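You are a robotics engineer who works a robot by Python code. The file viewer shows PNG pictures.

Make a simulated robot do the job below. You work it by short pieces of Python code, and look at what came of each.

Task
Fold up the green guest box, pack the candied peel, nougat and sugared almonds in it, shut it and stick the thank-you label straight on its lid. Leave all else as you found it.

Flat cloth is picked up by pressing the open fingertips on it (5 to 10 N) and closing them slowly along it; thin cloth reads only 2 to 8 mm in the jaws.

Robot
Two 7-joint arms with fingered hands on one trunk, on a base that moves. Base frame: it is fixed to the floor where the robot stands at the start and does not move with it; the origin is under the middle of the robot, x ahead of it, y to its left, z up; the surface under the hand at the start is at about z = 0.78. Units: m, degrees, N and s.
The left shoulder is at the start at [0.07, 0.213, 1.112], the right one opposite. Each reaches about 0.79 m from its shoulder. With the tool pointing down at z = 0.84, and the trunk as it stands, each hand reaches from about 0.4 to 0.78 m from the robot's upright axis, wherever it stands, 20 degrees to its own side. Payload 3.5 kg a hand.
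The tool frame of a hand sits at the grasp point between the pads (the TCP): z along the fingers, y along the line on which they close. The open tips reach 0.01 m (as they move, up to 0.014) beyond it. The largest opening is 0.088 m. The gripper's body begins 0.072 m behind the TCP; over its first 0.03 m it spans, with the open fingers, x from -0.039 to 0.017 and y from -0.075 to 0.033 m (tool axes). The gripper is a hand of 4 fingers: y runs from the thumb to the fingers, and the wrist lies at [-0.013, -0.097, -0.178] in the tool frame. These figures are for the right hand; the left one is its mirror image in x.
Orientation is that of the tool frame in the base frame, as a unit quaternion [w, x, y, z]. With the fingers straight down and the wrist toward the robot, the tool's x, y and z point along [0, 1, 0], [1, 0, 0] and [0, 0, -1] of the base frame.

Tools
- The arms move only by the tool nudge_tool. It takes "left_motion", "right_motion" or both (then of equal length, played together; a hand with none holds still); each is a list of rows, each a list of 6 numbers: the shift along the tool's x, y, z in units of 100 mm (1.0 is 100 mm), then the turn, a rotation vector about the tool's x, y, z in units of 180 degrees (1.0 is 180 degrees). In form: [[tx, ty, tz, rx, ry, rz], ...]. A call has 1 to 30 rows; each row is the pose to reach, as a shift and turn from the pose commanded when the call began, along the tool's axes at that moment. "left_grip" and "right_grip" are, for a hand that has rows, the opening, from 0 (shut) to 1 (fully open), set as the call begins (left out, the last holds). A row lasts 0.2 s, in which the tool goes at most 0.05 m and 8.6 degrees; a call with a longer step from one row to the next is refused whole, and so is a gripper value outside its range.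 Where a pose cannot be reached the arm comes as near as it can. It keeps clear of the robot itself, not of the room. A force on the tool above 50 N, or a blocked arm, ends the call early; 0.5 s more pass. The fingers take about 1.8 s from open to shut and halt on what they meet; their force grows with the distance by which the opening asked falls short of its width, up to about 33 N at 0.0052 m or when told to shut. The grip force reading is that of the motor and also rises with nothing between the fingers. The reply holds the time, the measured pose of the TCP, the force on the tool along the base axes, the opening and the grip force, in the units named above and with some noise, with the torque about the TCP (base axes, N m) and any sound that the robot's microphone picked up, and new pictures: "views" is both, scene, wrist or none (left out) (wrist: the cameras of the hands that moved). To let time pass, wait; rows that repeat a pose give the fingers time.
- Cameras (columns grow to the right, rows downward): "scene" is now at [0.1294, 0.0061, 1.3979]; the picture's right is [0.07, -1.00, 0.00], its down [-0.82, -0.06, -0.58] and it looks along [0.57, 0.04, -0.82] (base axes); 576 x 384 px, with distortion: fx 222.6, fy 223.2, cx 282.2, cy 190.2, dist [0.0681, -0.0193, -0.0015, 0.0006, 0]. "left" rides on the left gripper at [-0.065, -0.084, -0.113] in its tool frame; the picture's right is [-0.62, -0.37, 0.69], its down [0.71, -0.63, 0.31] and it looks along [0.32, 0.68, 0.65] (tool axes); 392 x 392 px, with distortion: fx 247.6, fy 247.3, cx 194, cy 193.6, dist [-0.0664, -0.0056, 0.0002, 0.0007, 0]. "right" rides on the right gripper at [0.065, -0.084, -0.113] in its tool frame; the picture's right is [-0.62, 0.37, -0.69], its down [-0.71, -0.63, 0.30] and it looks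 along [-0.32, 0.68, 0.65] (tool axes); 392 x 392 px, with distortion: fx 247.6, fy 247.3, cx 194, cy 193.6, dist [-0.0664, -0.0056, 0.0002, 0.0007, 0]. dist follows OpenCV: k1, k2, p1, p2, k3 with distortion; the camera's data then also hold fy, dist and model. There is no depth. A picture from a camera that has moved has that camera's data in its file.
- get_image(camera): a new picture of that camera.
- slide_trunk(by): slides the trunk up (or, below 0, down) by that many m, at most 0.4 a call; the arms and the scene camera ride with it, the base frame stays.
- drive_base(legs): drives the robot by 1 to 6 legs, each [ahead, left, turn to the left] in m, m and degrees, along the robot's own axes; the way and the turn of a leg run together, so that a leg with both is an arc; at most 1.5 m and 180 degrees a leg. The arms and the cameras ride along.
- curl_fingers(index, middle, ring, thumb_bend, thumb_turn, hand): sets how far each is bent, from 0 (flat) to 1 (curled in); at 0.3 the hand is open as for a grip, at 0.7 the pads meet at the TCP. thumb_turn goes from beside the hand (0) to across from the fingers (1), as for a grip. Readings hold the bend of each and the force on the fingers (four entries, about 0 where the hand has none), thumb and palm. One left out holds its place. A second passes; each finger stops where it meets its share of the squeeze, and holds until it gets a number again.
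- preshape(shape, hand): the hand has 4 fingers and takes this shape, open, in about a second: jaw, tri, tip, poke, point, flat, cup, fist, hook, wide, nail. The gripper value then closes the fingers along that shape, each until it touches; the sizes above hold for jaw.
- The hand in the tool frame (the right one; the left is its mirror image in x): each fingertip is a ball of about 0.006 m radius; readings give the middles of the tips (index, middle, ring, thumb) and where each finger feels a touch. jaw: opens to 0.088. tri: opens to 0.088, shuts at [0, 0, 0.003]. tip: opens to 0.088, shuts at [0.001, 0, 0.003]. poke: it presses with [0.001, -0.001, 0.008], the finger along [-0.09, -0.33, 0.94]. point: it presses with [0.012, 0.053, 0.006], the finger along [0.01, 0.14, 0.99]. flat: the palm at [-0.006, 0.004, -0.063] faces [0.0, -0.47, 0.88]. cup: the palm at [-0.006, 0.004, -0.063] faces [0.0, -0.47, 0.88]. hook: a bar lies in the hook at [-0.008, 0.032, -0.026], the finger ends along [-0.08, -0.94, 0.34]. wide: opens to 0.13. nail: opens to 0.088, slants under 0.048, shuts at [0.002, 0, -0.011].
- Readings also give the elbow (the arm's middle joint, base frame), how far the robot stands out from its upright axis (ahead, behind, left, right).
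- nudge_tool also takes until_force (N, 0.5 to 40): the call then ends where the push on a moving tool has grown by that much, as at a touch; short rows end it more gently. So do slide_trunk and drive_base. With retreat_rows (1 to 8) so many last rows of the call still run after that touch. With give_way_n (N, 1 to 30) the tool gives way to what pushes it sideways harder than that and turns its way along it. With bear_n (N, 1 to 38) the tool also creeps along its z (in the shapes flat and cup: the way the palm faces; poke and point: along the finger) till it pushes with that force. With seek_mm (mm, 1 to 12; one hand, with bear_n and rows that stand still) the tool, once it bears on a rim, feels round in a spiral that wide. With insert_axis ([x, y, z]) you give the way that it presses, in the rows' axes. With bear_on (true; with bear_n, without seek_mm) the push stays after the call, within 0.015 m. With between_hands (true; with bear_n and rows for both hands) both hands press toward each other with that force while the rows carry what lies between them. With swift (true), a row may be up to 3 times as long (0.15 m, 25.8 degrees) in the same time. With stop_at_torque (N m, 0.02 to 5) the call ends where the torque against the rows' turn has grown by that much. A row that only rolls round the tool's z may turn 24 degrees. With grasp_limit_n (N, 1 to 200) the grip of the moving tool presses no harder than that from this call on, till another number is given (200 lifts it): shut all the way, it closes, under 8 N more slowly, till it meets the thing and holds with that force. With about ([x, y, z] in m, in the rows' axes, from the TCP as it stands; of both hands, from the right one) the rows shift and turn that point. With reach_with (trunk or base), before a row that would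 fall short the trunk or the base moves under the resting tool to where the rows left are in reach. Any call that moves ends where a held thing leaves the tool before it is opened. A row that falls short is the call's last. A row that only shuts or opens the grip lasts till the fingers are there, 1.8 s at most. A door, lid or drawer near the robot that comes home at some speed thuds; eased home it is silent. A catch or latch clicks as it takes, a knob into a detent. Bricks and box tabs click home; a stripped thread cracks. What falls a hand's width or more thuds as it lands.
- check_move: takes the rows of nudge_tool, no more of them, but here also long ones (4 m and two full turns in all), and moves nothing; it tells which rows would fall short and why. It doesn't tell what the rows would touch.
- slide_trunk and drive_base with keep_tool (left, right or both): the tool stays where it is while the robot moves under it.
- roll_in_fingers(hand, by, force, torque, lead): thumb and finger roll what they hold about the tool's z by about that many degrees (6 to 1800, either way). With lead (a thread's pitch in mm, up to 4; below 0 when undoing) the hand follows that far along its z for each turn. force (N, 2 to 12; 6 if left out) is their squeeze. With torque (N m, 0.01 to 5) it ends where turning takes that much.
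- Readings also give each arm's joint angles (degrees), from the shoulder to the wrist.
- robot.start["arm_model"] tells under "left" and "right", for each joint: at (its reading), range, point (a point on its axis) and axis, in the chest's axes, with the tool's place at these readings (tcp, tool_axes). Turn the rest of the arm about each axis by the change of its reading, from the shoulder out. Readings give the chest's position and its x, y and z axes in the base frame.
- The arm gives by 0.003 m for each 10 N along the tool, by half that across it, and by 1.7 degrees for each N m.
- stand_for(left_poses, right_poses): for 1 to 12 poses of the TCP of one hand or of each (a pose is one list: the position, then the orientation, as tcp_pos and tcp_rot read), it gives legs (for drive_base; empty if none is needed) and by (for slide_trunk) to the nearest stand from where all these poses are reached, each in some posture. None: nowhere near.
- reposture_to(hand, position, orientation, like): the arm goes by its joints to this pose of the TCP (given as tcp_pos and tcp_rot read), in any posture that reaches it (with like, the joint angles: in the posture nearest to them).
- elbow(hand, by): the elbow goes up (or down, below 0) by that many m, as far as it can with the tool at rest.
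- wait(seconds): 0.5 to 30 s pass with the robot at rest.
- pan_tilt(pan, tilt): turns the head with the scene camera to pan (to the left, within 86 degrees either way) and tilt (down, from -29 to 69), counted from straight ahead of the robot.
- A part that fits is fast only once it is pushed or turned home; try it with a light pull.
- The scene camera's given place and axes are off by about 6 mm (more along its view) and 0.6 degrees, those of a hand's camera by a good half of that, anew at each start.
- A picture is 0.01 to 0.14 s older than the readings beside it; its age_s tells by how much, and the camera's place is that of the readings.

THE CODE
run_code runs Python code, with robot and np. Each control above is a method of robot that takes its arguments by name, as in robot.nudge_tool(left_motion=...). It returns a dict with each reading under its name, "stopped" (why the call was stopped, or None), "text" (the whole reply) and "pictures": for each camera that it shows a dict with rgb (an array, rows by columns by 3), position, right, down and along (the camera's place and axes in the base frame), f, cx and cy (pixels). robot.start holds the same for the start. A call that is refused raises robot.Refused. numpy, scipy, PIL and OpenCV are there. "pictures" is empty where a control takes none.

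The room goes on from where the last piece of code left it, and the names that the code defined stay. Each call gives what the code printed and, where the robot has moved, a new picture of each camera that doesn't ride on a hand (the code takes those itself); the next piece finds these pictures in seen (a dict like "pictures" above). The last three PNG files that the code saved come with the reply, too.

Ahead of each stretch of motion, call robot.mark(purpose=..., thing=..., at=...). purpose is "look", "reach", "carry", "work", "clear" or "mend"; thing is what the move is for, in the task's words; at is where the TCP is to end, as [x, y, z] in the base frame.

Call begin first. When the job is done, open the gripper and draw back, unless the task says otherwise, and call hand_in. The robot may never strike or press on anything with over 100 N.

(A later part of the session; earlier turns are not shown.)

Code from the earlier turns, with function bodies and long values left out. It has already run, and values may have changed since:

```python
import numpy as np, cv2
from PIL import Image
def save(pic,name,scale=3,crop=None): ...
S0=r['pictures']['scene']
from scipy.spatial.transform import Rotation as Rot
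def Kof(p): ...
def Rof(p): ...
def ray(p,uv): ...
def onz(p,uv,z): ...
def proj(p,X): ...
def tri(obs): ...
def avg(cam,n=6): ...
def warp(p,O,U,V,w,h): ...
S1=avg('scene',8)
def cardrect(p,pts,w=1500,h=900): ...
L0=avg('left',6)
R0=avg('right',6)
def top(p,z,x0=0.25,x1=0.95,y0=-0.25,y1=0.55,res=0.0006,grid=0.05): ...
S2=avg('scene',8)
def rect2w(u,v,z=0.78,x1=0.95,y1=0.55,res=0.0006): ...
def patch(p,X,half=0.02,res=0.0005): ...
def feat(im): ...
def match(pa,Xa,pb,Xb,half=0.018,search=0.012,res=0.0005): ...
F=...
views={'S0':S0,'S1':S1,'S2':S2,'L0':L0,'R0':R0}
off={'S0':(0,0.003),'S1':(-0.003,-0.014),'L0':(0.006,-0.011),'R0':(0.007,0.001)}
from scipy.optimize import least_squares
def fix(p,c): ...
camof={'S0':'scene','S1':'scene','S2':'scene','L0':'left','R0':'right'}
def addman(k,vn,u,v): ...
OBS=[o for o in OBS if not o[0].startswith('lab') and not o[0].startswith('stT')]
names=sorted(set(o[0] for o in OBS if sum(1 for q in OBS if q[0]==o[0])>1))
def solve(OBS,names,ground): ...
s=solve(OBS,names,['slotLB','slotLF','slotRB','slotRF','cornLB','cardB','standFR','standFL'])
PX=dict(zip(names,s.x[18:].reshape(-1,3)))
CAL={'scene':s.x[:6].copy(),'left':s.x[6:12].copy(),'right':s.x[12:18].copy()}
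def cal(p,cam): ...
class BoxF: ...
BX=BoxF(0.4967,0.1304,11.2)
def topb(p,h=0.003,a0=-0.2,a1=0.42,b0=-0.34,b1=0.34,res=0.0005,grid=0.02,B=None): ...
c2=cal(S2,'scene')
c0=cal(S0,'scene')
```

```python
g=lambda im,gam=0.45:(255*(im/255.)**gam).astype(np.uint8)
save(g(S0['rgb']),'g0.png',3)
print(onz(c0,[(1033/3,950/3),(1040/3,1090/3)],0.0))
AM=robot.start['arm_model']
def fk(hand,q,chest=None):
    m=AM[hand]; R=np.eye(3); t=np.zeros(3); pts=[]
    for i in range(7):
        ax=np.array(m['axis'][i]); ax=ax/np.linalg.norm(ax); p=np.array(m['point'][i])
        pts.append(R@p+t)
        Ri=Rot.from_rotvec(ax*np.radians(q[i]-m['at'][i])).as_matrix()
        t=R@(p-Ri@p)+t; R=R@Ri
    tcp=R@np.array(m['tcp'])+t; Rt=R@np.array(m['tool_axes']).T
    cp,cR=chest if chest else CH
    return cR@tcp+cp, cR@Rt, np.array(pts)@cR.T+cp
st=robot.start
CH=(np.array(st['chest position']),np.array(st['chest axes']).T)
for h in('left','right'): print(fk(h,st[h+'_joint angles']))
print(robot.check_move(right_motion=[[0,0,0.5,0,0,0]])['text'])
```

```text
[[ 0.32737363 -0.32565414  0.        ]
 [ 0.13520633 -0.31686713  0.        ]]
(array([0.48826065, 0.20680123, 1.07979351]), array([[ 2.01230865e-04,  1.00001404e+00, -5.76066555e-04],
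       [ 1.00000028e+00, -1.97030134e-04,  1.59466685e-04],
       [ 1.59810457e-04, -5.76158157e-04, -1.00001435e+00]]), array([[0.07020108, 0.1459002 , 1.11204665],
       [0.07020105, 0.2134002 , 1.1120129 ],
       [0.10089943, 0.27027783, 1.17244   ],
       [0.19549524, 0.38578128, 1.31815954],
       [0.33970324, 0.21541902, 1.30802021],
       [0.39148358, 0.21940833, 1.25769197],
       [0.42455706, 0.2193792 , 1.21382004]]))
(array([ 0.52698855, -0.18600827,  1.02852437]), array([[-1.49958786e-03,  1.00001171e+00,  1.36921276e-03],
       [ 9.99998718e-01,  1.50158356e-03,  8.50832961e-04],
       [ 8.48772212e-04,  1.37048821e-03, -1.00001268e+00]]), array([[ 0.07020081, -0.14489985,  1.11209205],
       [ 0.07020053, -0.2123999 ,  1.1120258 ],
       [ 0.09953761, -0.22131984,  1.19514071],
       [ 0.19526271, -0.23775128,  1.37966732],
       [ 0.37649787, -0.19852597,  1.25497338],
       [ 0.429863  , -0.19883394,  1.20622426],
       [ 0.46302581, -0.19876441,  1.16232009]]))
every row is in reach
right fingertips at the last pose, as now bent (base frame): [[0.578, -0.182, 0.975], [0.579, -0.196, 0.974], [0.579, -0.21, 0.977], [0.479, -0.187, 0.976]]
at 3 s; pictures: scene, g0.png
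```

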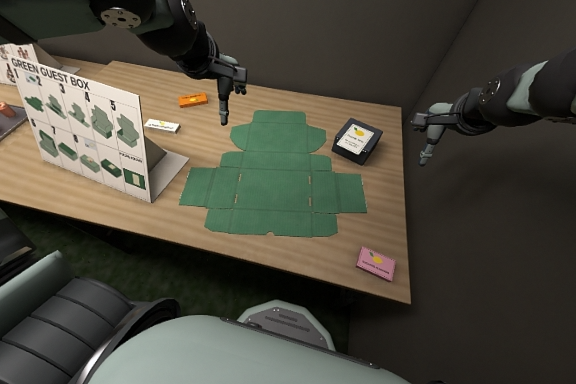

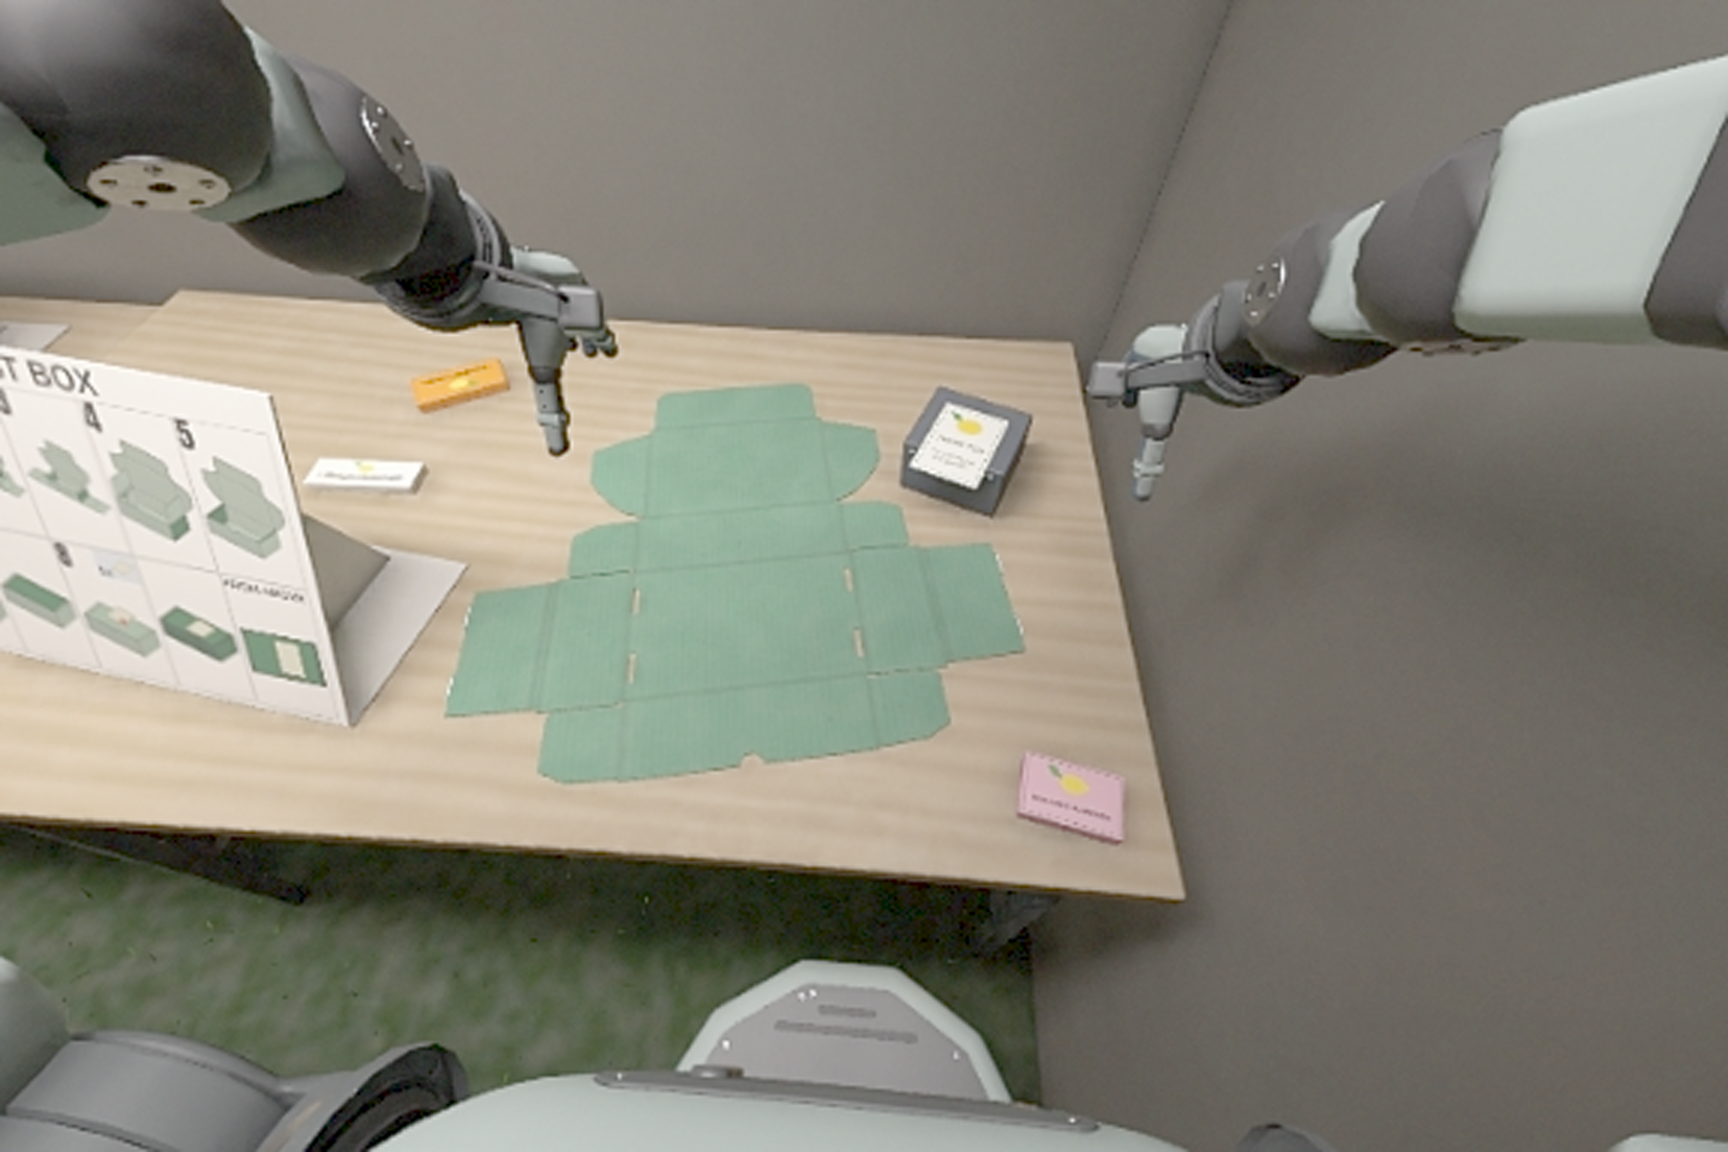

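```python
import time
from scipy.spatial.transform import Slerp
R_DOWN=np.array([[0,1,0],[1,0,0],[0,0,-1.]])
def ori(yaw=0,pitch=0,roll=0,B=None):
    # yaw: tool y from box +a (ccw); pitch>0: fingers point more along tool y (wrist lower); roll>0: fingers point to the left
    B=B or BX
    return B.R@Rot.from_euler('z',yaw,degrees=True).as_matrix()@Rot.from_euler('x',roll,degrees=True).as_matrix()@Rot.from_euler('y',-pitch,degrees=True).as_matrix()@R_DOWN
def q2R(q): return Rot.from_quat([q[1],q[2],q[3],q[0]]).as_matrix()
def R2q(R): q=Rot.from_matrix(R).as_quat(); return [q[3],q[0],q[1],q[2]]
def P(p,R,off=(0,0,0),B=None):
    B=B or BX
    return (B.w(np.array(p,float)/1000)-R@(np.array(off,float)/1000),R)
ST=dict(robot.start)
def meas(h): return np.array(ST[h+'_tcp_pos']),q2R(ST[h+'_tcp_rot'])
CMD={h:meas(h) for h in('left','right')}
def chest(): return (np.array(ST['chest position']),np.array(ST['chest axes']).T)
def ik(h,q,pose,ch,it=60):
    q=np.array(q,float); lo,hi=np.array(AM[h]['range']).T
    def err(q):
        p,R,_=fk(h,q,ch); return np.r_[pose[0]-p,0.2*Rot.from_matrix(pose[1]@R.T).as_rotvec()]
    for _ in range(it):
        e=err(q)
        if np.linalg.norm(e)<3e-4: break
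        J=np.array([(e-err(q+np.eye(7)[i]*0.1))/0.1 for i in range(7)]).T
        w=np.clip(np.minimum(q-lo,hi-q)/20,0.05,1)
        Jw=J*w; dq=w*(Jw.T@np.linalg.solve(Jw@Jw.T+1e-8*np.eye(6),e))
        dq*=min(1,6/np.abs(dq).max()); q=np.clip(q+dq,lo,hi)
    return q,np.linalg.norm(err(q))
def mkchest(x,y,hd,dz=0): return (np.array([x,y,1.112+dz]),Rot.from_euler('z',hd,degrees=True).as_matrix())
tests={'right':[P([-150,-40,10],ori(0,15)),P([-40,-40,60],ori(0,0)),P([120,-170,10],ori(60,15)),P([40,-80,60],ori(60,0)),P([-70,-185,10],ori(0,15)),P([0,-118,50],ori(90,0)),P([0,-40,5],ori(60,0))],
'left':[P([30,60,5],ori(-60,0)),P([-70,185,10],ori(0,15)),P([0,118,50],ori(-90,0))]}
for ch in [mkchest(0,0,0),mkchest(-0.01,0.13,5),mkchest(-0.01,0.13,5,0.1)]:
    print(ch[0])
    for h in tests:
        q=ST[h+'_joint angles']
        for pose in tests[h]:
            q,e=ik(h,q,pose,ch,150); pts=fk(h,q,ch)[2]
            print(' ',h,q.round(0),round(e,4),'elb',pts[3].round(2),'wr',pts[5].round(2))
```

```text
[0.    0.    1.112]
  right [102. -23.  54. 118.  84.  46.  54.] 0.0224 elb [ 0.33 -0.08  1.15] wr [0.24 0.01 0.94]
  right [89. -1. 86. 93. 80. 38. -9.] 0.0 elb [ 0.36 -0.18  1.11] wr [0.37 0.05 1.02]
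  right [  78.    3.   82.   21.   35.  -42. -125.] 0.0001 elb [ 0.36 -0.2   1.05] wr [ 0.61 -0.15  0.94]
  right [  81.   10.  100.   63.   58.   -1. -111.] 0.0 elb [ 0.36 -0.24  1.07] wr [ 0.53 -0.04  1.02]
  right [ 56.  40.  98. 122.  34.  70. -69.] 0.0001 elb [ 0.27 -0.38  0.98] wr [ 0.33 -0.1   0.94]
  right [  88.   12.   84.   60.   59.  -30. -136.] 0.0001 elb [ 0.36 -0.24  1.1 ] wr [ 0.55 -0.08  1.01]
  right [  76.   10.   93.   73.   49.    6. -105.] 0.0 elb [ 0.35 -0.23  1.04] wr [ 0.49 -0.    0.96]
  left [107.  45.  39.  99.  13.  -4. -85.] 0.0 elb [0.28 0.41 1.16] wr [0.46 0.28 0.96]
  left [ 96.  77.  28. 138. -33.  62. -99.] 0.0 elb [0.15 0.5  1.1 ] wr [0.25 0.28 0.94]
  left [ 116.   53.   38.   96.   24.  -33. -116.] 0.0 elb [0.25 0.44 1.18] wr [0.47 0.34 1.01]
[-0.01   0.13   1.112]
  right [106. -23.  28. 140.  84.  58.  84.] 0.0169 elb [0.33 0.07 1.16] wr [0.24 0.02 0.94]
  right [109.  25.  60. 119.  59.  32.  -6.] 0.0002 elb [ 0.35 -0.15  1.19] wr [0.37 0.05 1.02]
  right [ 84.  29.  53.  41.  -2. -50. -96.] 0.0001 elb [ 0.35 -0.18  1.07] wr [ 0.61 -0.15  0.94]
  right [109.  31.  45.  86.  17. -22. -88.] 0.0 elb [ 0.34 -0.19  1.18] wr [ 0.53 -0.04  1.02]
  right [100.  65.  38. 128.  -4.  50. -78.] 0.0001 elb [ 0.24 -0.32  1.11] wr [ 0.33 -0.1   0.94]
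  right [ 110.   31.   37.   80.   14.  -46. -115.] 0.0 elb [ 0.34 -0.19  1.18] wr [ 0.55 -0.08  1.01]
  right [102.  31.  47.  94.  16.  -9. -89.] 0.0 elb [ 0.35 -0.19  1.15] wr [ 0.49 -0.    0.96]
  left [102.  18.  47.  91.  15.   2. -69.] 0.0 elb [0.32 0.44 1.15] wr [0.46 0.28 0.96]
  left [106. -11.  31. 131.  82.  54.  72.] 0.0 elb [0.33 0.3  1.17] wr [0.25 0.28 0.94]
  left [108.  30.  48.  94.  19. -23. -99.] 0.0 elb [0.29 0.5  1.18] wr [0.47 0.34 1.01]
[-0.01   0.13   1.212]
  right [ 84. -23.  17. 119.  84.  66.  80.] 0.0124 elb [0.33 0.07 1.16] wr [0.23 0.02 0.94]
  right [116. -19.   9. 112.  11.  33.  17.] 0.0 elb [0.33 0.04 1.31] wr [0.37 0.05 1.02]
  right [  64.   16.   62.   11.   -2.  -58. -104.] 0.014 elb [ 0.34 -0.11  1.08] wr [ 0.6  -0.14  0.94]
  right [ 74.   5. -54.   2. -74.   4.   7.] 0.0348 elb [ 0.35 -0.1   1.12] wr [ 0.58 -0.05  1.01]
  right [ 35.  29.  12.   2. -71.   5.  -9.] 0.165 elb [ 0.21 -0.2   0.98] wr [ 0.39 -0.25  0.8 ]
  right [ 70.  12. -23.   2. -84. -28. -29.] 0.0122 elb [ 0.34 -0.13  1.09] wr [ 0.56 -0.08  1.  ]
  right [ 67.   2. -54.   2. -70.   5.   6.] 0.0512 elb [ 0.34 -0.09  1.08] wr [ 0.55 -0.02  0.94]
  left [ 88.  13.  42.  77.   6.   3. -74.] 0.0 elb [0.32 0.42 1.18] wr [0.46 0.28 0.96]
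  left [ 76.  31.  43. 117.  -3.  82. -50.] 0.0001 elb [0.28 0.5  1.13] wr [0.25 0.28 0.94]
  left [103.   6.   8.  83. -29. -17. -78.] 0.0 elb [0.33 0.4  1.25] wr [0.47 0.34 1.01]
at 3 s; pictures: none, as the robot has not moved
```

```python
def ikbest(h,pose,ch,q0=None,ymin=-0.25):
    lo,hi=np.array(AM[h]['range']).T
    qn=np.array([105,20,35,85,10,0,-40.])
    def res(q):
        p,R,pts=fk(h,q,ch)
        m=np.minimum(q-lo,hi-q)
        return np.r_[(pose[0]-p)*1000,Rot.from_matrix(pose[1]@R.T).as_rotvec()*200,np.maximum(0,30-m)*0.03,(q-qn)*0.002,max(0,ymin-pts[3,1])*30]
    s=least_squares(res,qn if q0 is None else np.clip(q0,lo+.01,hi-.01),bounds=(lo,hi),max_nfev=60)
    return s.x,np.linalg.norm(s.fun[:6]),np.minimum(s.x-lo,hi-s.x).min()
tests['right'].append(P([0,-110,60],ori(-90,0)))
for c in [(-0.08,0.12,5,0),(-0.05,0.12,10,0),(-0.06,0.16,0,0),(-0.06,0.12,10,0.06)]:
    ch=mkchest(*c); print(c)
    for h in tests:
        for pose in tests[h]:
            q,e,m=ikbest(h,pose,ch); pts=fk(h,q,ch)[2]
            print(' ',h,q.round(0),round(e,1),'m',round(m),'elb',pts[3].round(2),'wr',pts[5].round(2))
```

```text
(-0.08, 0.12, 5, 0)
  right [108.   3.  37. 129.  61.  62.  31.] 0.0 m 15 elb [ 0.29 -0.06  1.18] wr [0.22 0.02 0.94]
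  right [115.  16.  46. 103.  42.  20. -14.] 0.0 m 39 elb [ 0.28 -0.13  1.22] wr [0.37 0.05 1.02]
  right [ 76.  15.  58.  11.  -0. -58. -96.] 32.7 m 9 elb [ 0.29 -0.11  1.03] wr [ 0.57 -0.14  0.94]
  right [106.  15.  27.  60.  -7. -37. -71.] 0.0 m 38 elb [ 0.29 -0.13  1.17] wr [ 0.53 -0.04  1.02]
  right [113.  40.  20. 114.  -4.  42. -51.] 0.0 m 30 elb [ 0.24 -0.25  1.18] wr [ 0.33 -0.1   0.94]
  right [100.  17.  23.  50. -21. -61. -89.] 0.0 m 40 elb [ 0.3  -0.14  1.14] wr [ 0.55 -0.08  1.01]
  right [104.  14.  27.  72.  -6. -23. -72.] 0.0 m 37 elb [ 0.3  -0.12  1.16] wr [ 0.49 -0.    0.96]
  right [101. -23.   9.  44.  68. -47.  53.] 0.0 m 0 elb [0.26 0.06 1.14] wr [0.49 0.12 1.02]
  left [102.   7.  33.  69.   2. -14. -60.] 0.0 m 30 elb [0.26 0.38 1.15] wr [0.46 0.28 0.96]
  left [110.   7.  34. 119.  55.  53.  27.] 0.0 m 25 elb [0.25 0.38 1.19] wr [0.25 0.28 0.94]
  left [109.  14.  25.  72. -11. -38. -81.] 0.0 m 37 elb [0.24 0.42 1.18] wr [0.47 0.34 1.01]
(-0.05, 0.12, 10, 0)
  right [106. -23.  23. 137.  84.  59.  87.] 0.5 m 0 elb [0.29 0.09 1.16] wr [0.22 0.02 0.94]
  right [122.  18.  37. 115.  39.  25.  -3.] 0.0 m 29 elb [ 0.32 -0.11  1.25] wr [0.37 0.05 1.02]
  right [ 75.  22.  59.  12.  -0. -64. -97.] 0.5 m 10 elb [ 0.33 -0.12  1.03] wr [ 0.61 -0.15  0.94]
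  right [114.  25.  24.  79.  -5. -27. -74.] 0.0 m 48 elb [ 0.33 -0.15  1.2 ] wr [ 0.53 -0.04  1.02]
  right [120.  39.   3. 124. -19.  49. -53.] 0.0 m 20 elb [ 0.29 -0.23  1.2 ] wr [ 0.33 -0.1   0.94]
  right [112.  24.  13.  71. -23. -49. -91.] 0.0 m 47 elb [ 0.33 -0.15  1.19] wr [ 0.55 -0.08  1.01]
  right [111.  20.  19.  88. -11. -13. -72.] 0.0 m 43 elb [ 0.34 -0.12  1.19] wr [ 0.49 -0.    0.96]
  right [113. -14.  18.  72.  62. -36.  68.] 0.0 m 9 elb [0.31 0.05 1.2 ] wr [0.49 0.12 1.02]
  left [100.   7.  44.  73.  11. -11. -68.] 0.0 m 30 elb [0.27 0.41 1.14] wr [0.46 0.28 0.96]
  left [108.   2.  37. 121.  61.  55.  32.] 0.0 m 23 elb [0.26 0.38 1.18] wr [0.25 0.28 0.94]
  left [110.  10.  27.  76. -10. -35. -82.] 0.0 m 33 elb [0.25 0.43 1.19] wr [0.47 0.34 1.01]
(-0.06, 0.16, 0, 0)
  right [100.  24.  46. 132.  46.  69.  -8.] 0.0 m 12 elb [ 0.28 -0.15  1.14] wr [0.22 0.02 0.94]
  right [119.  14.  41. 107.  35.  20. -14.] 0.0 m 37 elb [ 0.27 -0.11  1.23] wr [0.37 0.05 1.02]
  right [ 76.  13.  57.  11.  -0. -60. -98.] 34.4 m 9 elb [ 0.29 -0.1   1.03] wr [ 0.57 -0.14  0.95]
  right [106.  14.  27.  62.  -8. -38. -73.] 0.0 m 37 elb [ 0.29 -0.11  1.17] wr [ 0.53 -0.04  1.02]
  right [113.  41.  19. 114.  -8.  38. -57.] 0.0 m 30 elb [ 0.23 -0.24  1.18] wr [ 0.33 -0.1   0.94]
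  right [101.  16.  23.  50. -20. -63. -92.] 0.0 m 39 elb [ 0.29 -0.12  1.14] wr [ 0.55 -0.08  1.01]
  right [105.  13.  27.  75.  -7. -24. -75.] 0.0 m 36 elb [ 0.29 -0.11  1.16] wr [ 0.49 -0.    0.96]
  right [107. -23.  13.  56.  62. -41.  58.] 0.0 m 0 elb [0.27 0.07 1.17] wr [0.49 0.12 1.02]
  left [105.  11.  33.  80.   5.  -5. -58.] 0.0 m 34 elb [0.3  0.41 1.17] wr [0.46 0.28 0.96]
  left [110.  -7.  30. 124.  68.  49.  57.] 0.0 m 16 elb [0.29 0.32 1.19] wr [0.25 0.28 0.94]
  left [114.  18.  26.  85.  -7. -28. -82.] 0.0 m 41 elb [0.28 0.45 1.2 ] wr [0.47 0.34 1.01]
(-0.06, 0.12, 10, 0.06)
  right [ 81.  29.  53. 126.  54.  81.  -4.] 0.0 m 18 elb [ 0.32 -0.16  1.12] wr [0.22 0.02 0.94]
  right [112.  16.  35. 108.  34.  30.  -7.] 0.0 m 36 elb [ 0.33 -0.1   1.26] wr [0.37 0.05 1.02]
  right [  69.   20.   63.   11.   -0.  -57. -102.] 22.1 m 9 elb [ 0.31 -0.11  1.06] wr [ 0.59 -0.14  0.94]
  right [103.  23.  24.  70.  -9. -26. -75.] 0.0 m 46 elb [ 0.33 -0.13  1.21] wr [ 0.53 -0.04  1.02]
  right [102.  45.  14. 113. -22.  48. -63.] 0.0 m 31 elb [ 0.29 -0.24  1.19] wr [ 0.33 -0.1   0.94]
  right [100.  23.  16.  60. -24. -50. -92.] 0.0 m 46 elb [ 0.33 -0.14  1.19] wr [ 0.55 -0.08  1.01]
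  right [ 99.  20.  23.  77. -11. -14. -75.] 0.0 m 43 elb [ 0.34 -0.12  1.19] wr [ 0.49 -0.    0.96]
  right [102. -15.  15.  61.  62. -34.  67.] 0.0 m 8 elb [0.31 0.05 1.2 ] wr [0.49 0.12 1.02]
  left [ 86.   6.  53.  59.  17. -11. -80.] 0.0 m 29 elb [0.26 0.4  1.13] wr [0.46 0.28 0.96]
  left [ 89.  18.  49. 111.  50.  66.  -2.] 0.0 m 33 elb [0.24 0.46 1.15] wr [0.25 0.28 0.94]
  left [100.   7.  26.  66. -13. -35. -83.] 0.0 m 30 elb [0.25 0.41 1.2 ] wr [0.47 0.34 1.01]
at 3 s; pictures: none, as the robot has not moved
```

```python
LOG=[]
def upd(r):
    for k,v in r.items():
        if k not in('pictures',): ST[k]=v
    LOG.append({k:v for k,v in r.items() if k!='pictures'})
def tips(h):
    p,R=meas(h); return p+np.array(ST[h+'_fingertips'])@R.T
def show(hs=('left','right')):
    print('t',ST['time_s'],'stopped:',ST['stopped'])
    known=('time_s','left_','right_','trunk travel','robot x','stands out','chest ','head pan')
    ex=[l for l in ST['text'].split('\n') if not l.startswith(known)]
    if ex: print('  !!',ex)
    for h in hs:
        print(' ',h,'tcp',(BX.b(ST[h+'_tcp_pos'])*1000).round(1),'F',(np.array(ST[h+'_ft_force'])@BX.R).round(1),'w',ST[h+'_grip_width'],'ff',ST[h+'_finger forces'],'q',np.round(ST[h+'_joint angles']),'elb',np.round(ST[h+'_elbow'],2))
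        print('     tips',(BX.b(tips(h))*1000).round(1).tolist())
def sync(*hs):
    for h in hs or('left','right'): CMD[h]=meas(h)
def rel(base,pose):
    p0,R0=base
    return list(R0.T@(pose[0]-p0)/0.1)+list(Rot.from_matrix(R0.T@pose[1]).as_rotvec()/np.pi)
def dense(base,wps,smooth,v,w):
    Ps=[base]+list(wps); out=[];T=[0]
    for A,Bp in zip(Ps[:-1],Ps[1:]):
        T.append(T[-1]+max(np.linalg.norm(Bp[0]-A[0])/v,np.degrees(Rot.from_matrix(A[1].T@Bp[1]).magnitude())/w,1e-4))
    T=np.array(T); pos=np.array([p[0] for p in Ps]); sl=Slerp(T,Rot.from_matrix([p[1] for p in Ps]))
    def f(t):
        t=min(max(t,0),T[-1]); d=min(smooth,t,T[-1]-t)
        ts=np.linspace(t-d,t+d,7)
        return np.array([np.interp(ts,T,pos[:,i]).mean() for i in range(3)]),sl(t).as_matrix()
    return f,T[-1]
def plan(left=None,right=None,v=0.035,w=6.5,smooth=0.6,n=None,ease=True):
    fs={h:dense(CMD[h],x,smooth,v,w) for h,x in(('left',left),('right',right)) if x}
    Tm=max(t for f,t in fs.values())
    N=n or max(1,int(np.ceil(Tm+(1.0 if ease and Tm>1.5 else 0))))
    s=np.arange(1,N+1)/N
    if ease and N>=4:
        vel=np.ones(N); vel[0]=vel[-1]=0.55; s=np.cumsum(vel)/vel.sum()
    return {h:[f(x*t) for x in s] for h,(f,t) in fs.items()}
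def run(pl,lg=None,rg=None,hold=0,check=True,quiet=False,**kw):
    pl={h:list(x)+[x[-1]]*hold for h,x in pl.items()}
    N=len(next(iter(pl.values())))
    for i in range(0,N,30):
        a={h+'_motion':[[float(round(z,6)) for z in rel(CMD[h],p)] for p in x[i:i+30]] for h,x in pl.items()}
        if check:
            t=robot.check_move(**a)['text']
            if 'every row is in reach' not in t: raise RuntimeError(t)
        if lg is not None and i==0: a['left_grip']=lg
        if rg is not None and i==0: a['right_grip']=rg
        r=robot.nudge_tool(**a,**kw); upd(r)
        for h,x in pl.items():
            CMD[h]=x[i:i+30][-1]
            if r['stopped'] or 'bear_n' in kw or 'give_way_n' in kw: CMD[h]=meas(h)
        if r['stopped']: break
    if not quiet: show(list(pl))
    return r
def go(left=None,right=None,v=0.035,w=6.5,smooth=0.6,n=None,ease=True,**kw): return run(plan(left,right,v,w,smooth,n,ease),**kw)
def mark(purpose,thing,pose): robot.mark(purpose=purpose,thing=thing,at=[float(round(x,4)) for x in (pose[0] if isinstance(pose,tuple) else pose)])
PICS={}
def shot(cam,name=None,n=4):
    p=avg(cam,n)
    if name: PICS[name]=p
    return p
PICS.update(views)
mark('reach','green guest box',P([25,55,5],ori(-60)))
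r=robot.drive_base(legs=[[-0.06,0.13,6]]); upd(r); sync(); show()
print(ST['robot x, y, heading'],ST['stands out'],ST['head pan, tilt'])
r=robot.preshape(shape='nail',hand='right'); upd(r); show(['right']); print(ST['right_fingertips'],ST['right_bend'])
save(shot('right','R1'),'r.png',2.5); save(shot('scene','S3'),'s.png',3); L1=shot('left','L1')
```

```text
t 4.9 stopped: None
  left tcp [-44.3 270.8 298.3] F [0.5 0.6 0.2] w 0.0876 ff [0.0, 0.0, 0.1, 0.1, 0.0, 0.0] q [153.  40.  51. 115.  63.  -9. -20.] elb [0.09 0.53 1.32]
     tips [[3.9, 260.9, 296.1], [6.5, 274.6, 295.4], [6.6, 289.1, 298.3], [-94.5, 275.7, 297.7]]
  right tcp [ -41.7 -124.3  247.2] F [ 0.9 -0.8 -0.7] w 0.0875 ff [0.0, 0.0, 0.1, 0.0, 0.0, 0.0] q [160.   6.   9. 113.  11. -10.  -2.] elb [ 0.15 -0.09  1.38]
     tips [[7.3, -123.8, 244.6], [6.6, -137.6, 244.8], [6.6, -150.8, 247.5], [-91.6, -120.1, 246.0]]
[-0.0662, 0.1295, 6.1] [0.594, 0.265, 0.46, 0.291] [14.0, 58.1]
t 5.8 stopped: None
  right tcp [ -42.  -124.1  247.4] F [-0.1 -0.4 -0.1] w 0.0875 ff [0.1, 0.0, 0.1, 0.0, 0.0, 0.0] q [160.   6.   9. 113.  11. -10.  -2.] elb [ 0.16 -0.09  1.38]
     tips [[7.3, -128.0, 245.4], [-45.1, -130.7, 285.1], [-50.2, -144.4, 288.7], [-91.8, -119.9, 246.2]]
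[[0.0005, 0.0495, 0.002], [-0.007, -0.0025, -0.0377], [-0.0211, -0.0064, -0.0412], [-0.0003, -0.05, 0.0012]] [0.3, 0.92, 0.91, 0.33, 0.97]
at 6 s; pictures: scene, r.png, s.png
```

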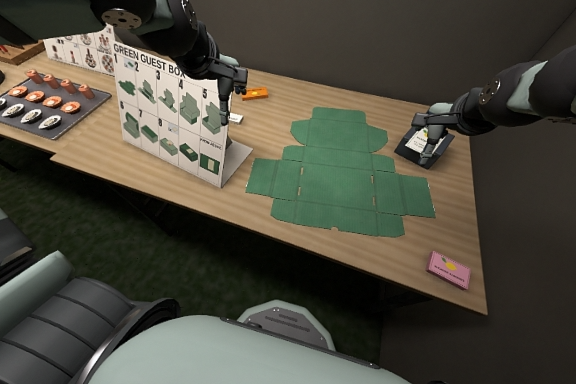

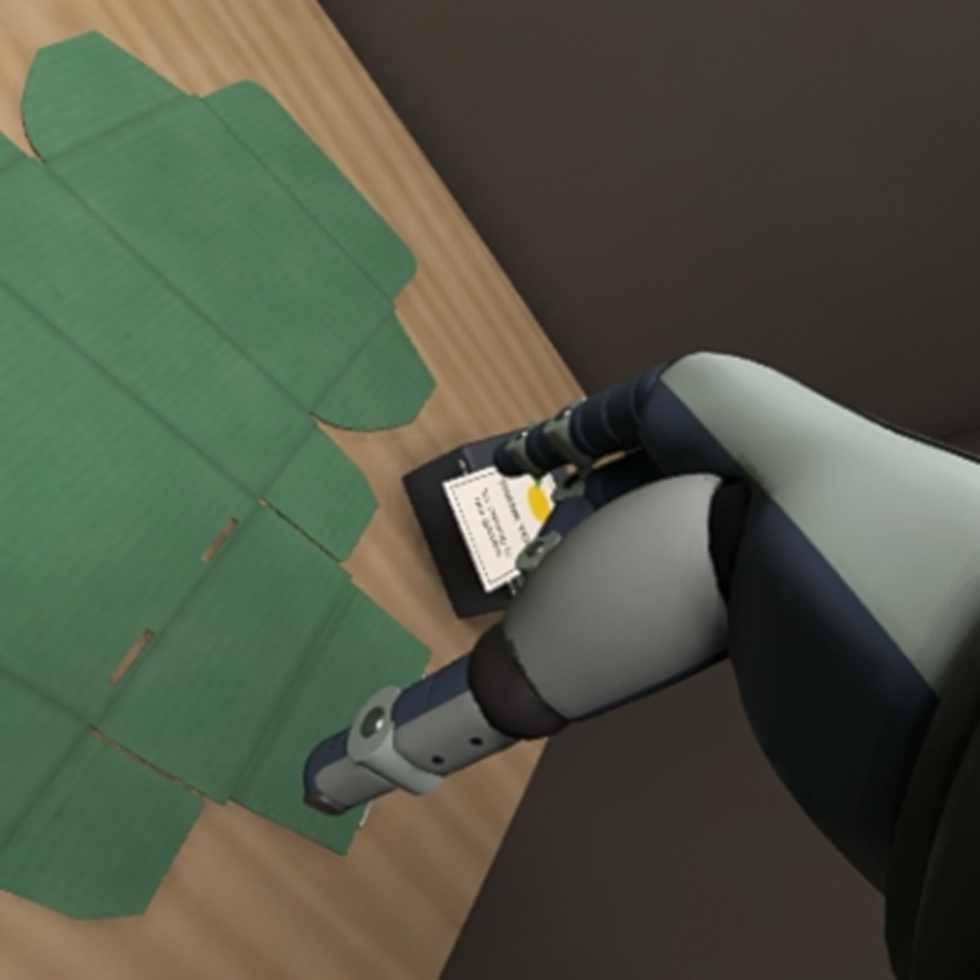

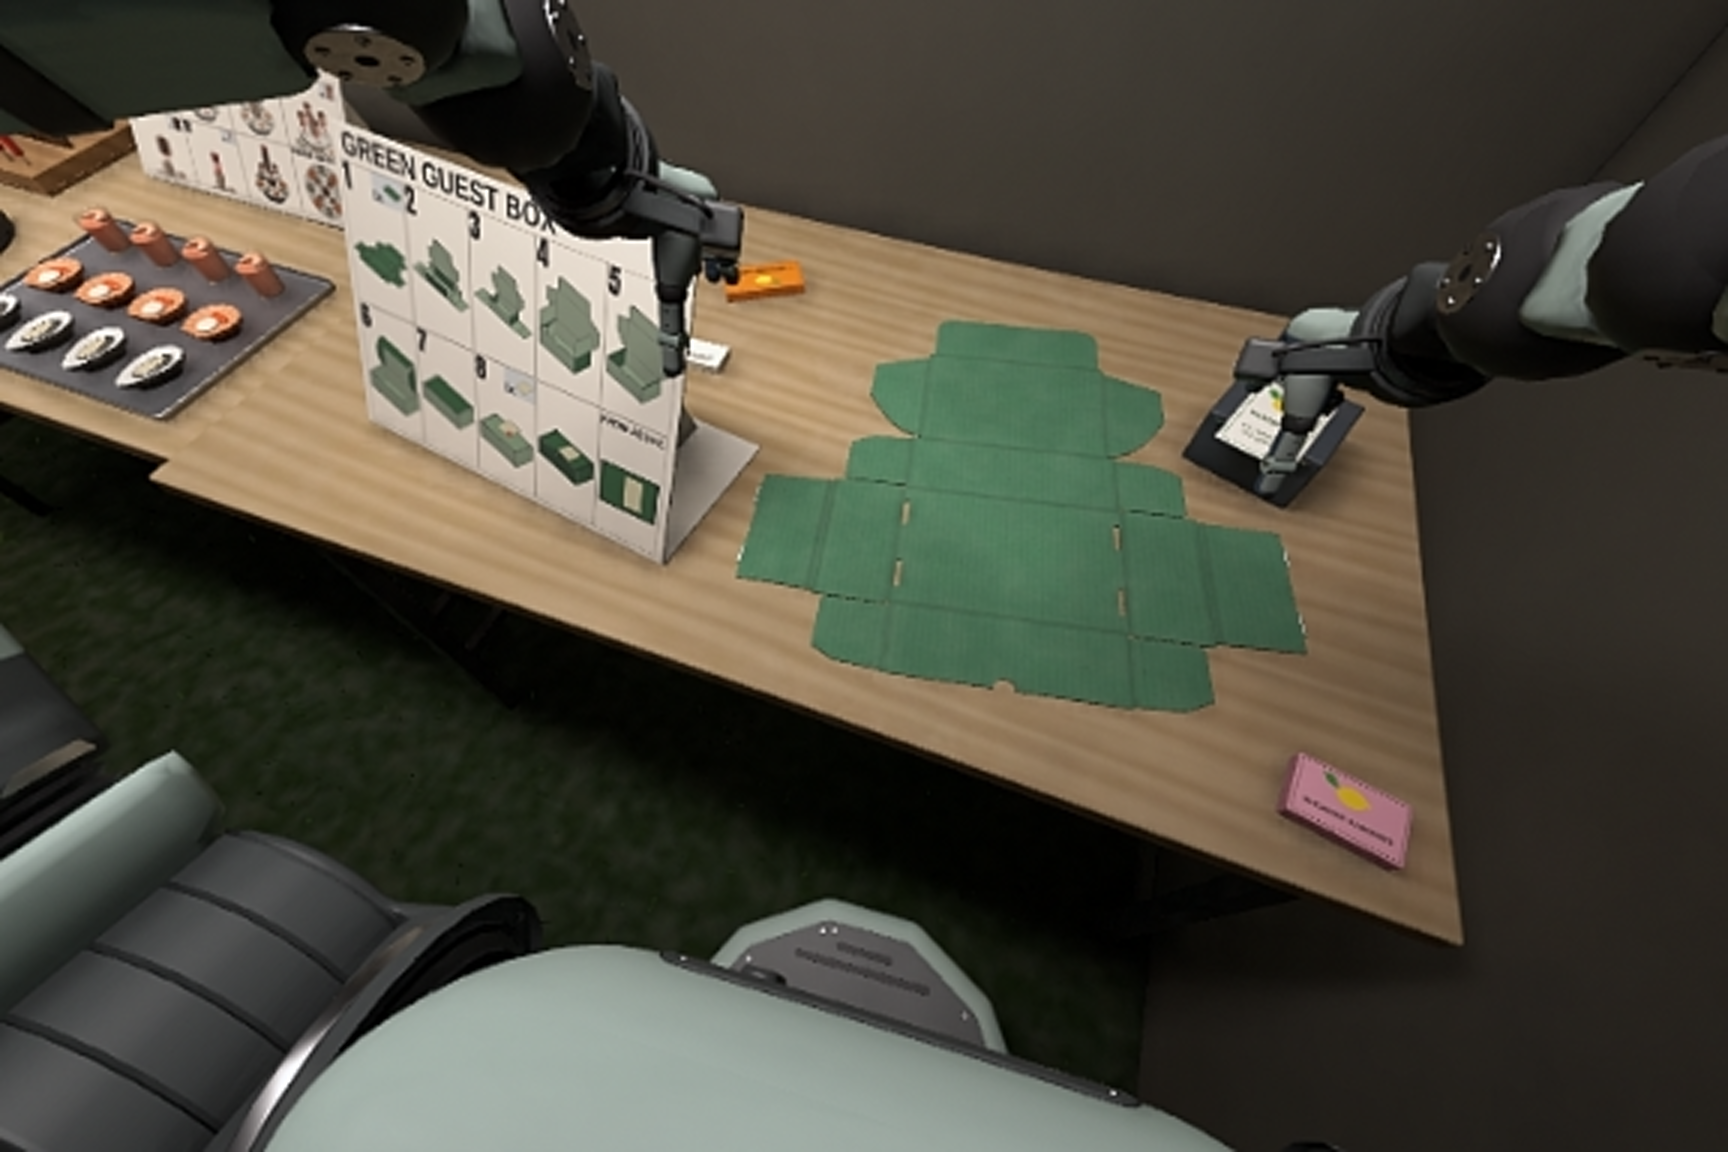

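```python
Lh=P([25,60,45],ori(-55,0)); Rh=P([-150,-55,40],ori(10,8))
mark('reach','green guest box front wall',Rh)
pl=plan(left=[P([10,110,170],ori(-35,0)),Lh],right=[P([-120,-80,130],ori(5,5)),Rh])
for h in pl:
    q=ST[h+'_joint angles']
    for pose in pl[h]: q,e=ik(h,q,pose,chest())
    print(h,q.round(),e,fk(h,q,chest())[2][3].round(2))
r=run(pl,lg=0.55,rg=0.42)
print(ST['right_fingertips'],ST['right_bend'],ST['stands out'])
save(shot('right','R2'),'r.png',2.5); save(shot('left','L2'),'l.png',2.5); save(shot('scene','S4'),'s.png',6,(220,110,460,290))
```

```text
left [105.  12.  48.  80.  19.  -6. -63.] 5.256721371671398e-06 [0.26 0.42 1.17]
right [128.   3.  11. 137.   0.  52. -15.] 8.08948451201282e-06 [ 0.28 -0.06  1.27]
t 9.2 stopped: None
  !! ["left joints allow a turn about the tool's z of: [70.0, -90.0]", "right joints allow a turn about the tool's z of: [0.0, 0.0]"]
  left tcp [24.3 61.5 46.3] F [-0.1 -0.9 -0.7] w 0.0475 ff [0.1, 0.1, 0.0, 0.1, 0.0, 0.0] q [106.  13.  47.  82.  18.  -5. -62.] elb [0.26 0.42 1.18]
     tips [[37.2, 33.8, 43.2], [49.4, 42.2, 42.9], [61.2, 49.5, 46.7], [6.1, 86.9, 43.5]]
  right tcp [-151.1  -52.5   41.4] F [-0.4 -0.1 -0.2] w 0.0385 ff [0.1, 0.1, 0.0, 0.0, 0.0, 0.0] q [129.   4.  12. 138.   2.  52. -14.] elb [ 0.27 -0.06  1.27]
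     tips [[-129.2, -48.1, 55.1], [-158.6, -60.8, 79.8], [-159.9, -75.6, 85.1], [-178.5, -56.4, 48.6]]
[[0.0006, 0.024, -0.0105], [-0.0069, -0.0035, -0.0393], [-0.0212, -0.0066, -0.0451], [0.0008, -0.0265, -0.0109]] [0.61, 0.93, 0.95, 0.39, 1.0] [0.636, 0.265, 0.331, 0.282]
at 9 s; pictures: scene, r.png, l.png, s.png
```

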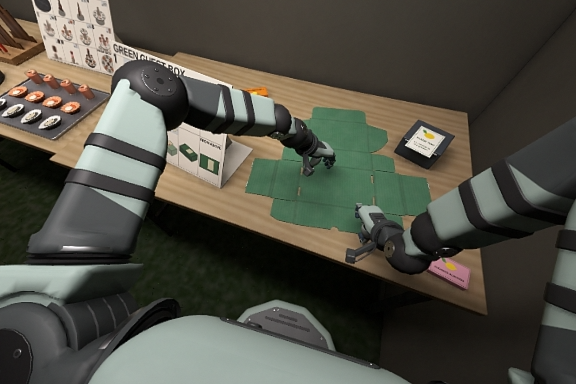

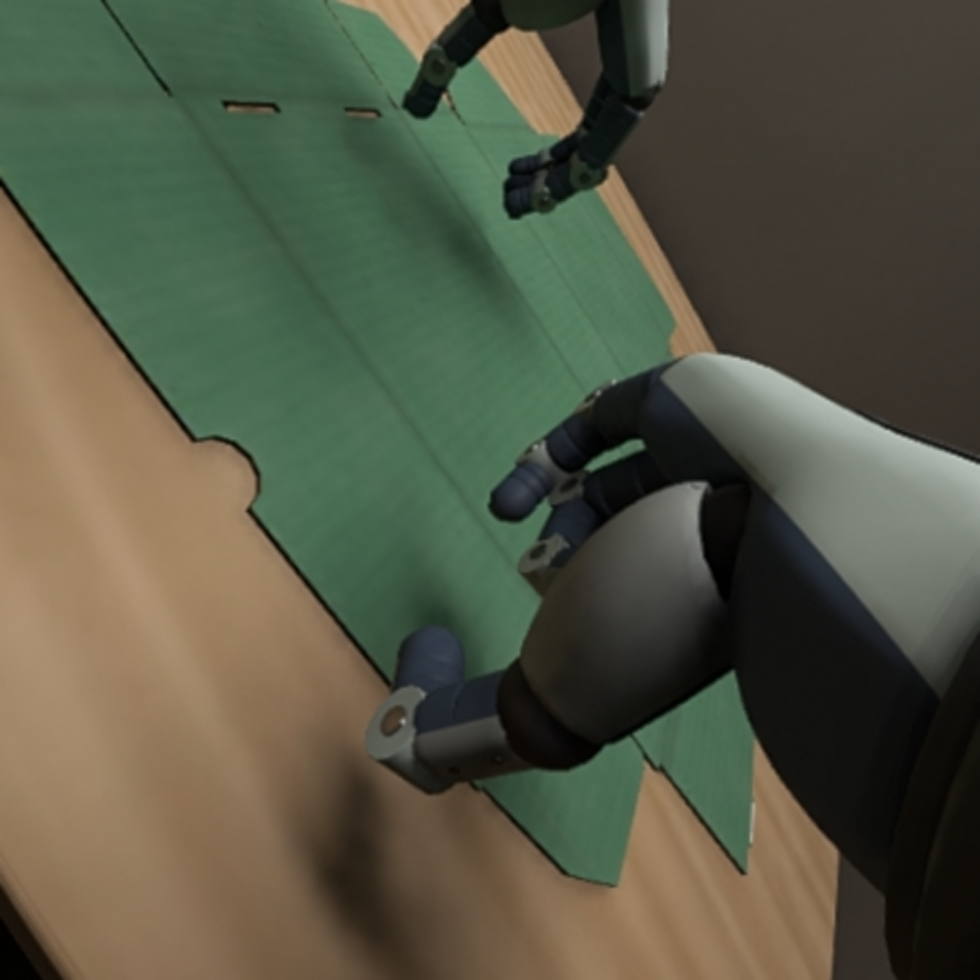

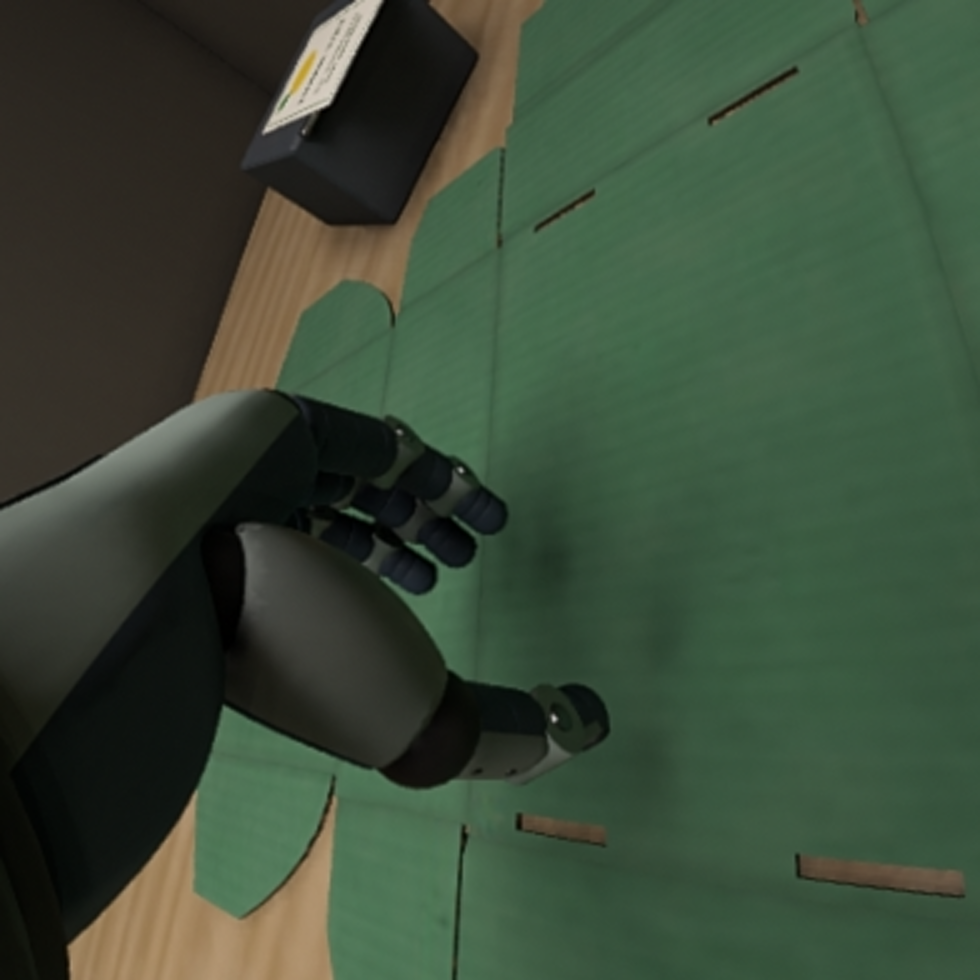

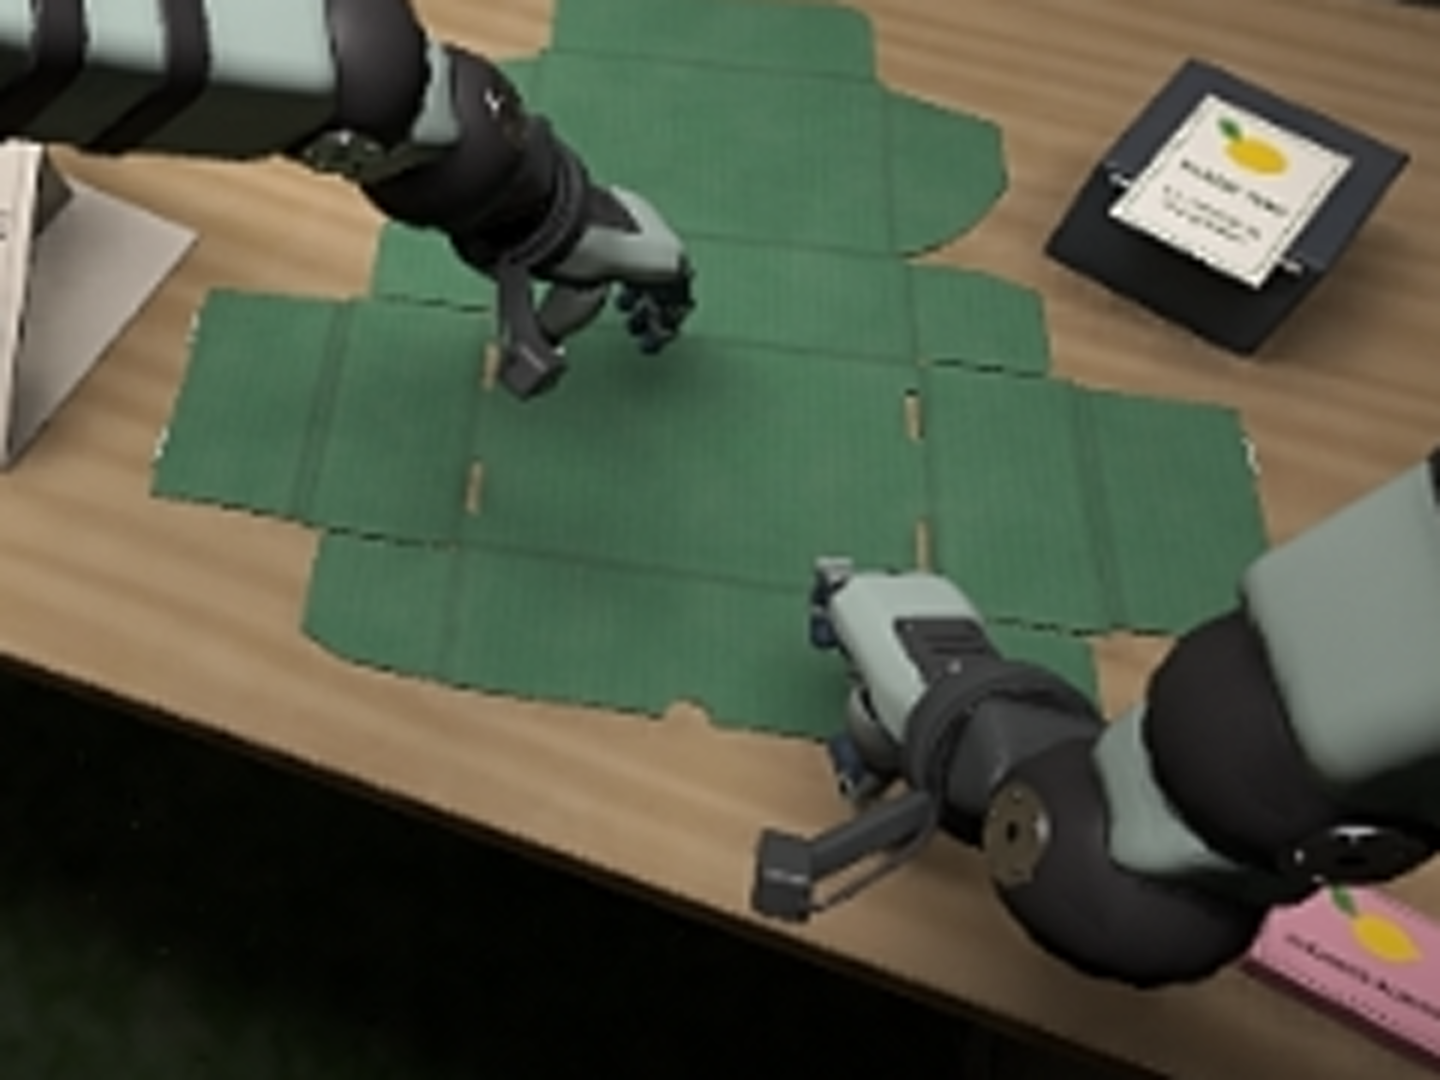

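```python
def camname(vn): return {'S':'scene','L':'left','R':'right'}[vn[0]]
Image.fromarray(topb(cal(PICS['R2'],'right'),0.002,-0.2,0.1,-0.3,0.2,0.0004)).save('t0.png')
Image.fromarray(topb(cal(PICS['L2'],'left'),0.002,-0.12,0.2,-0.3,0.2,0.0004)).save('t1.png')
Image.fromarray(topb(cal(PICS['R1'],'right'),0.002)).save('t2.png')
```

```text
at 9 s; pictures: t0.png, t1.png, t2.png
```

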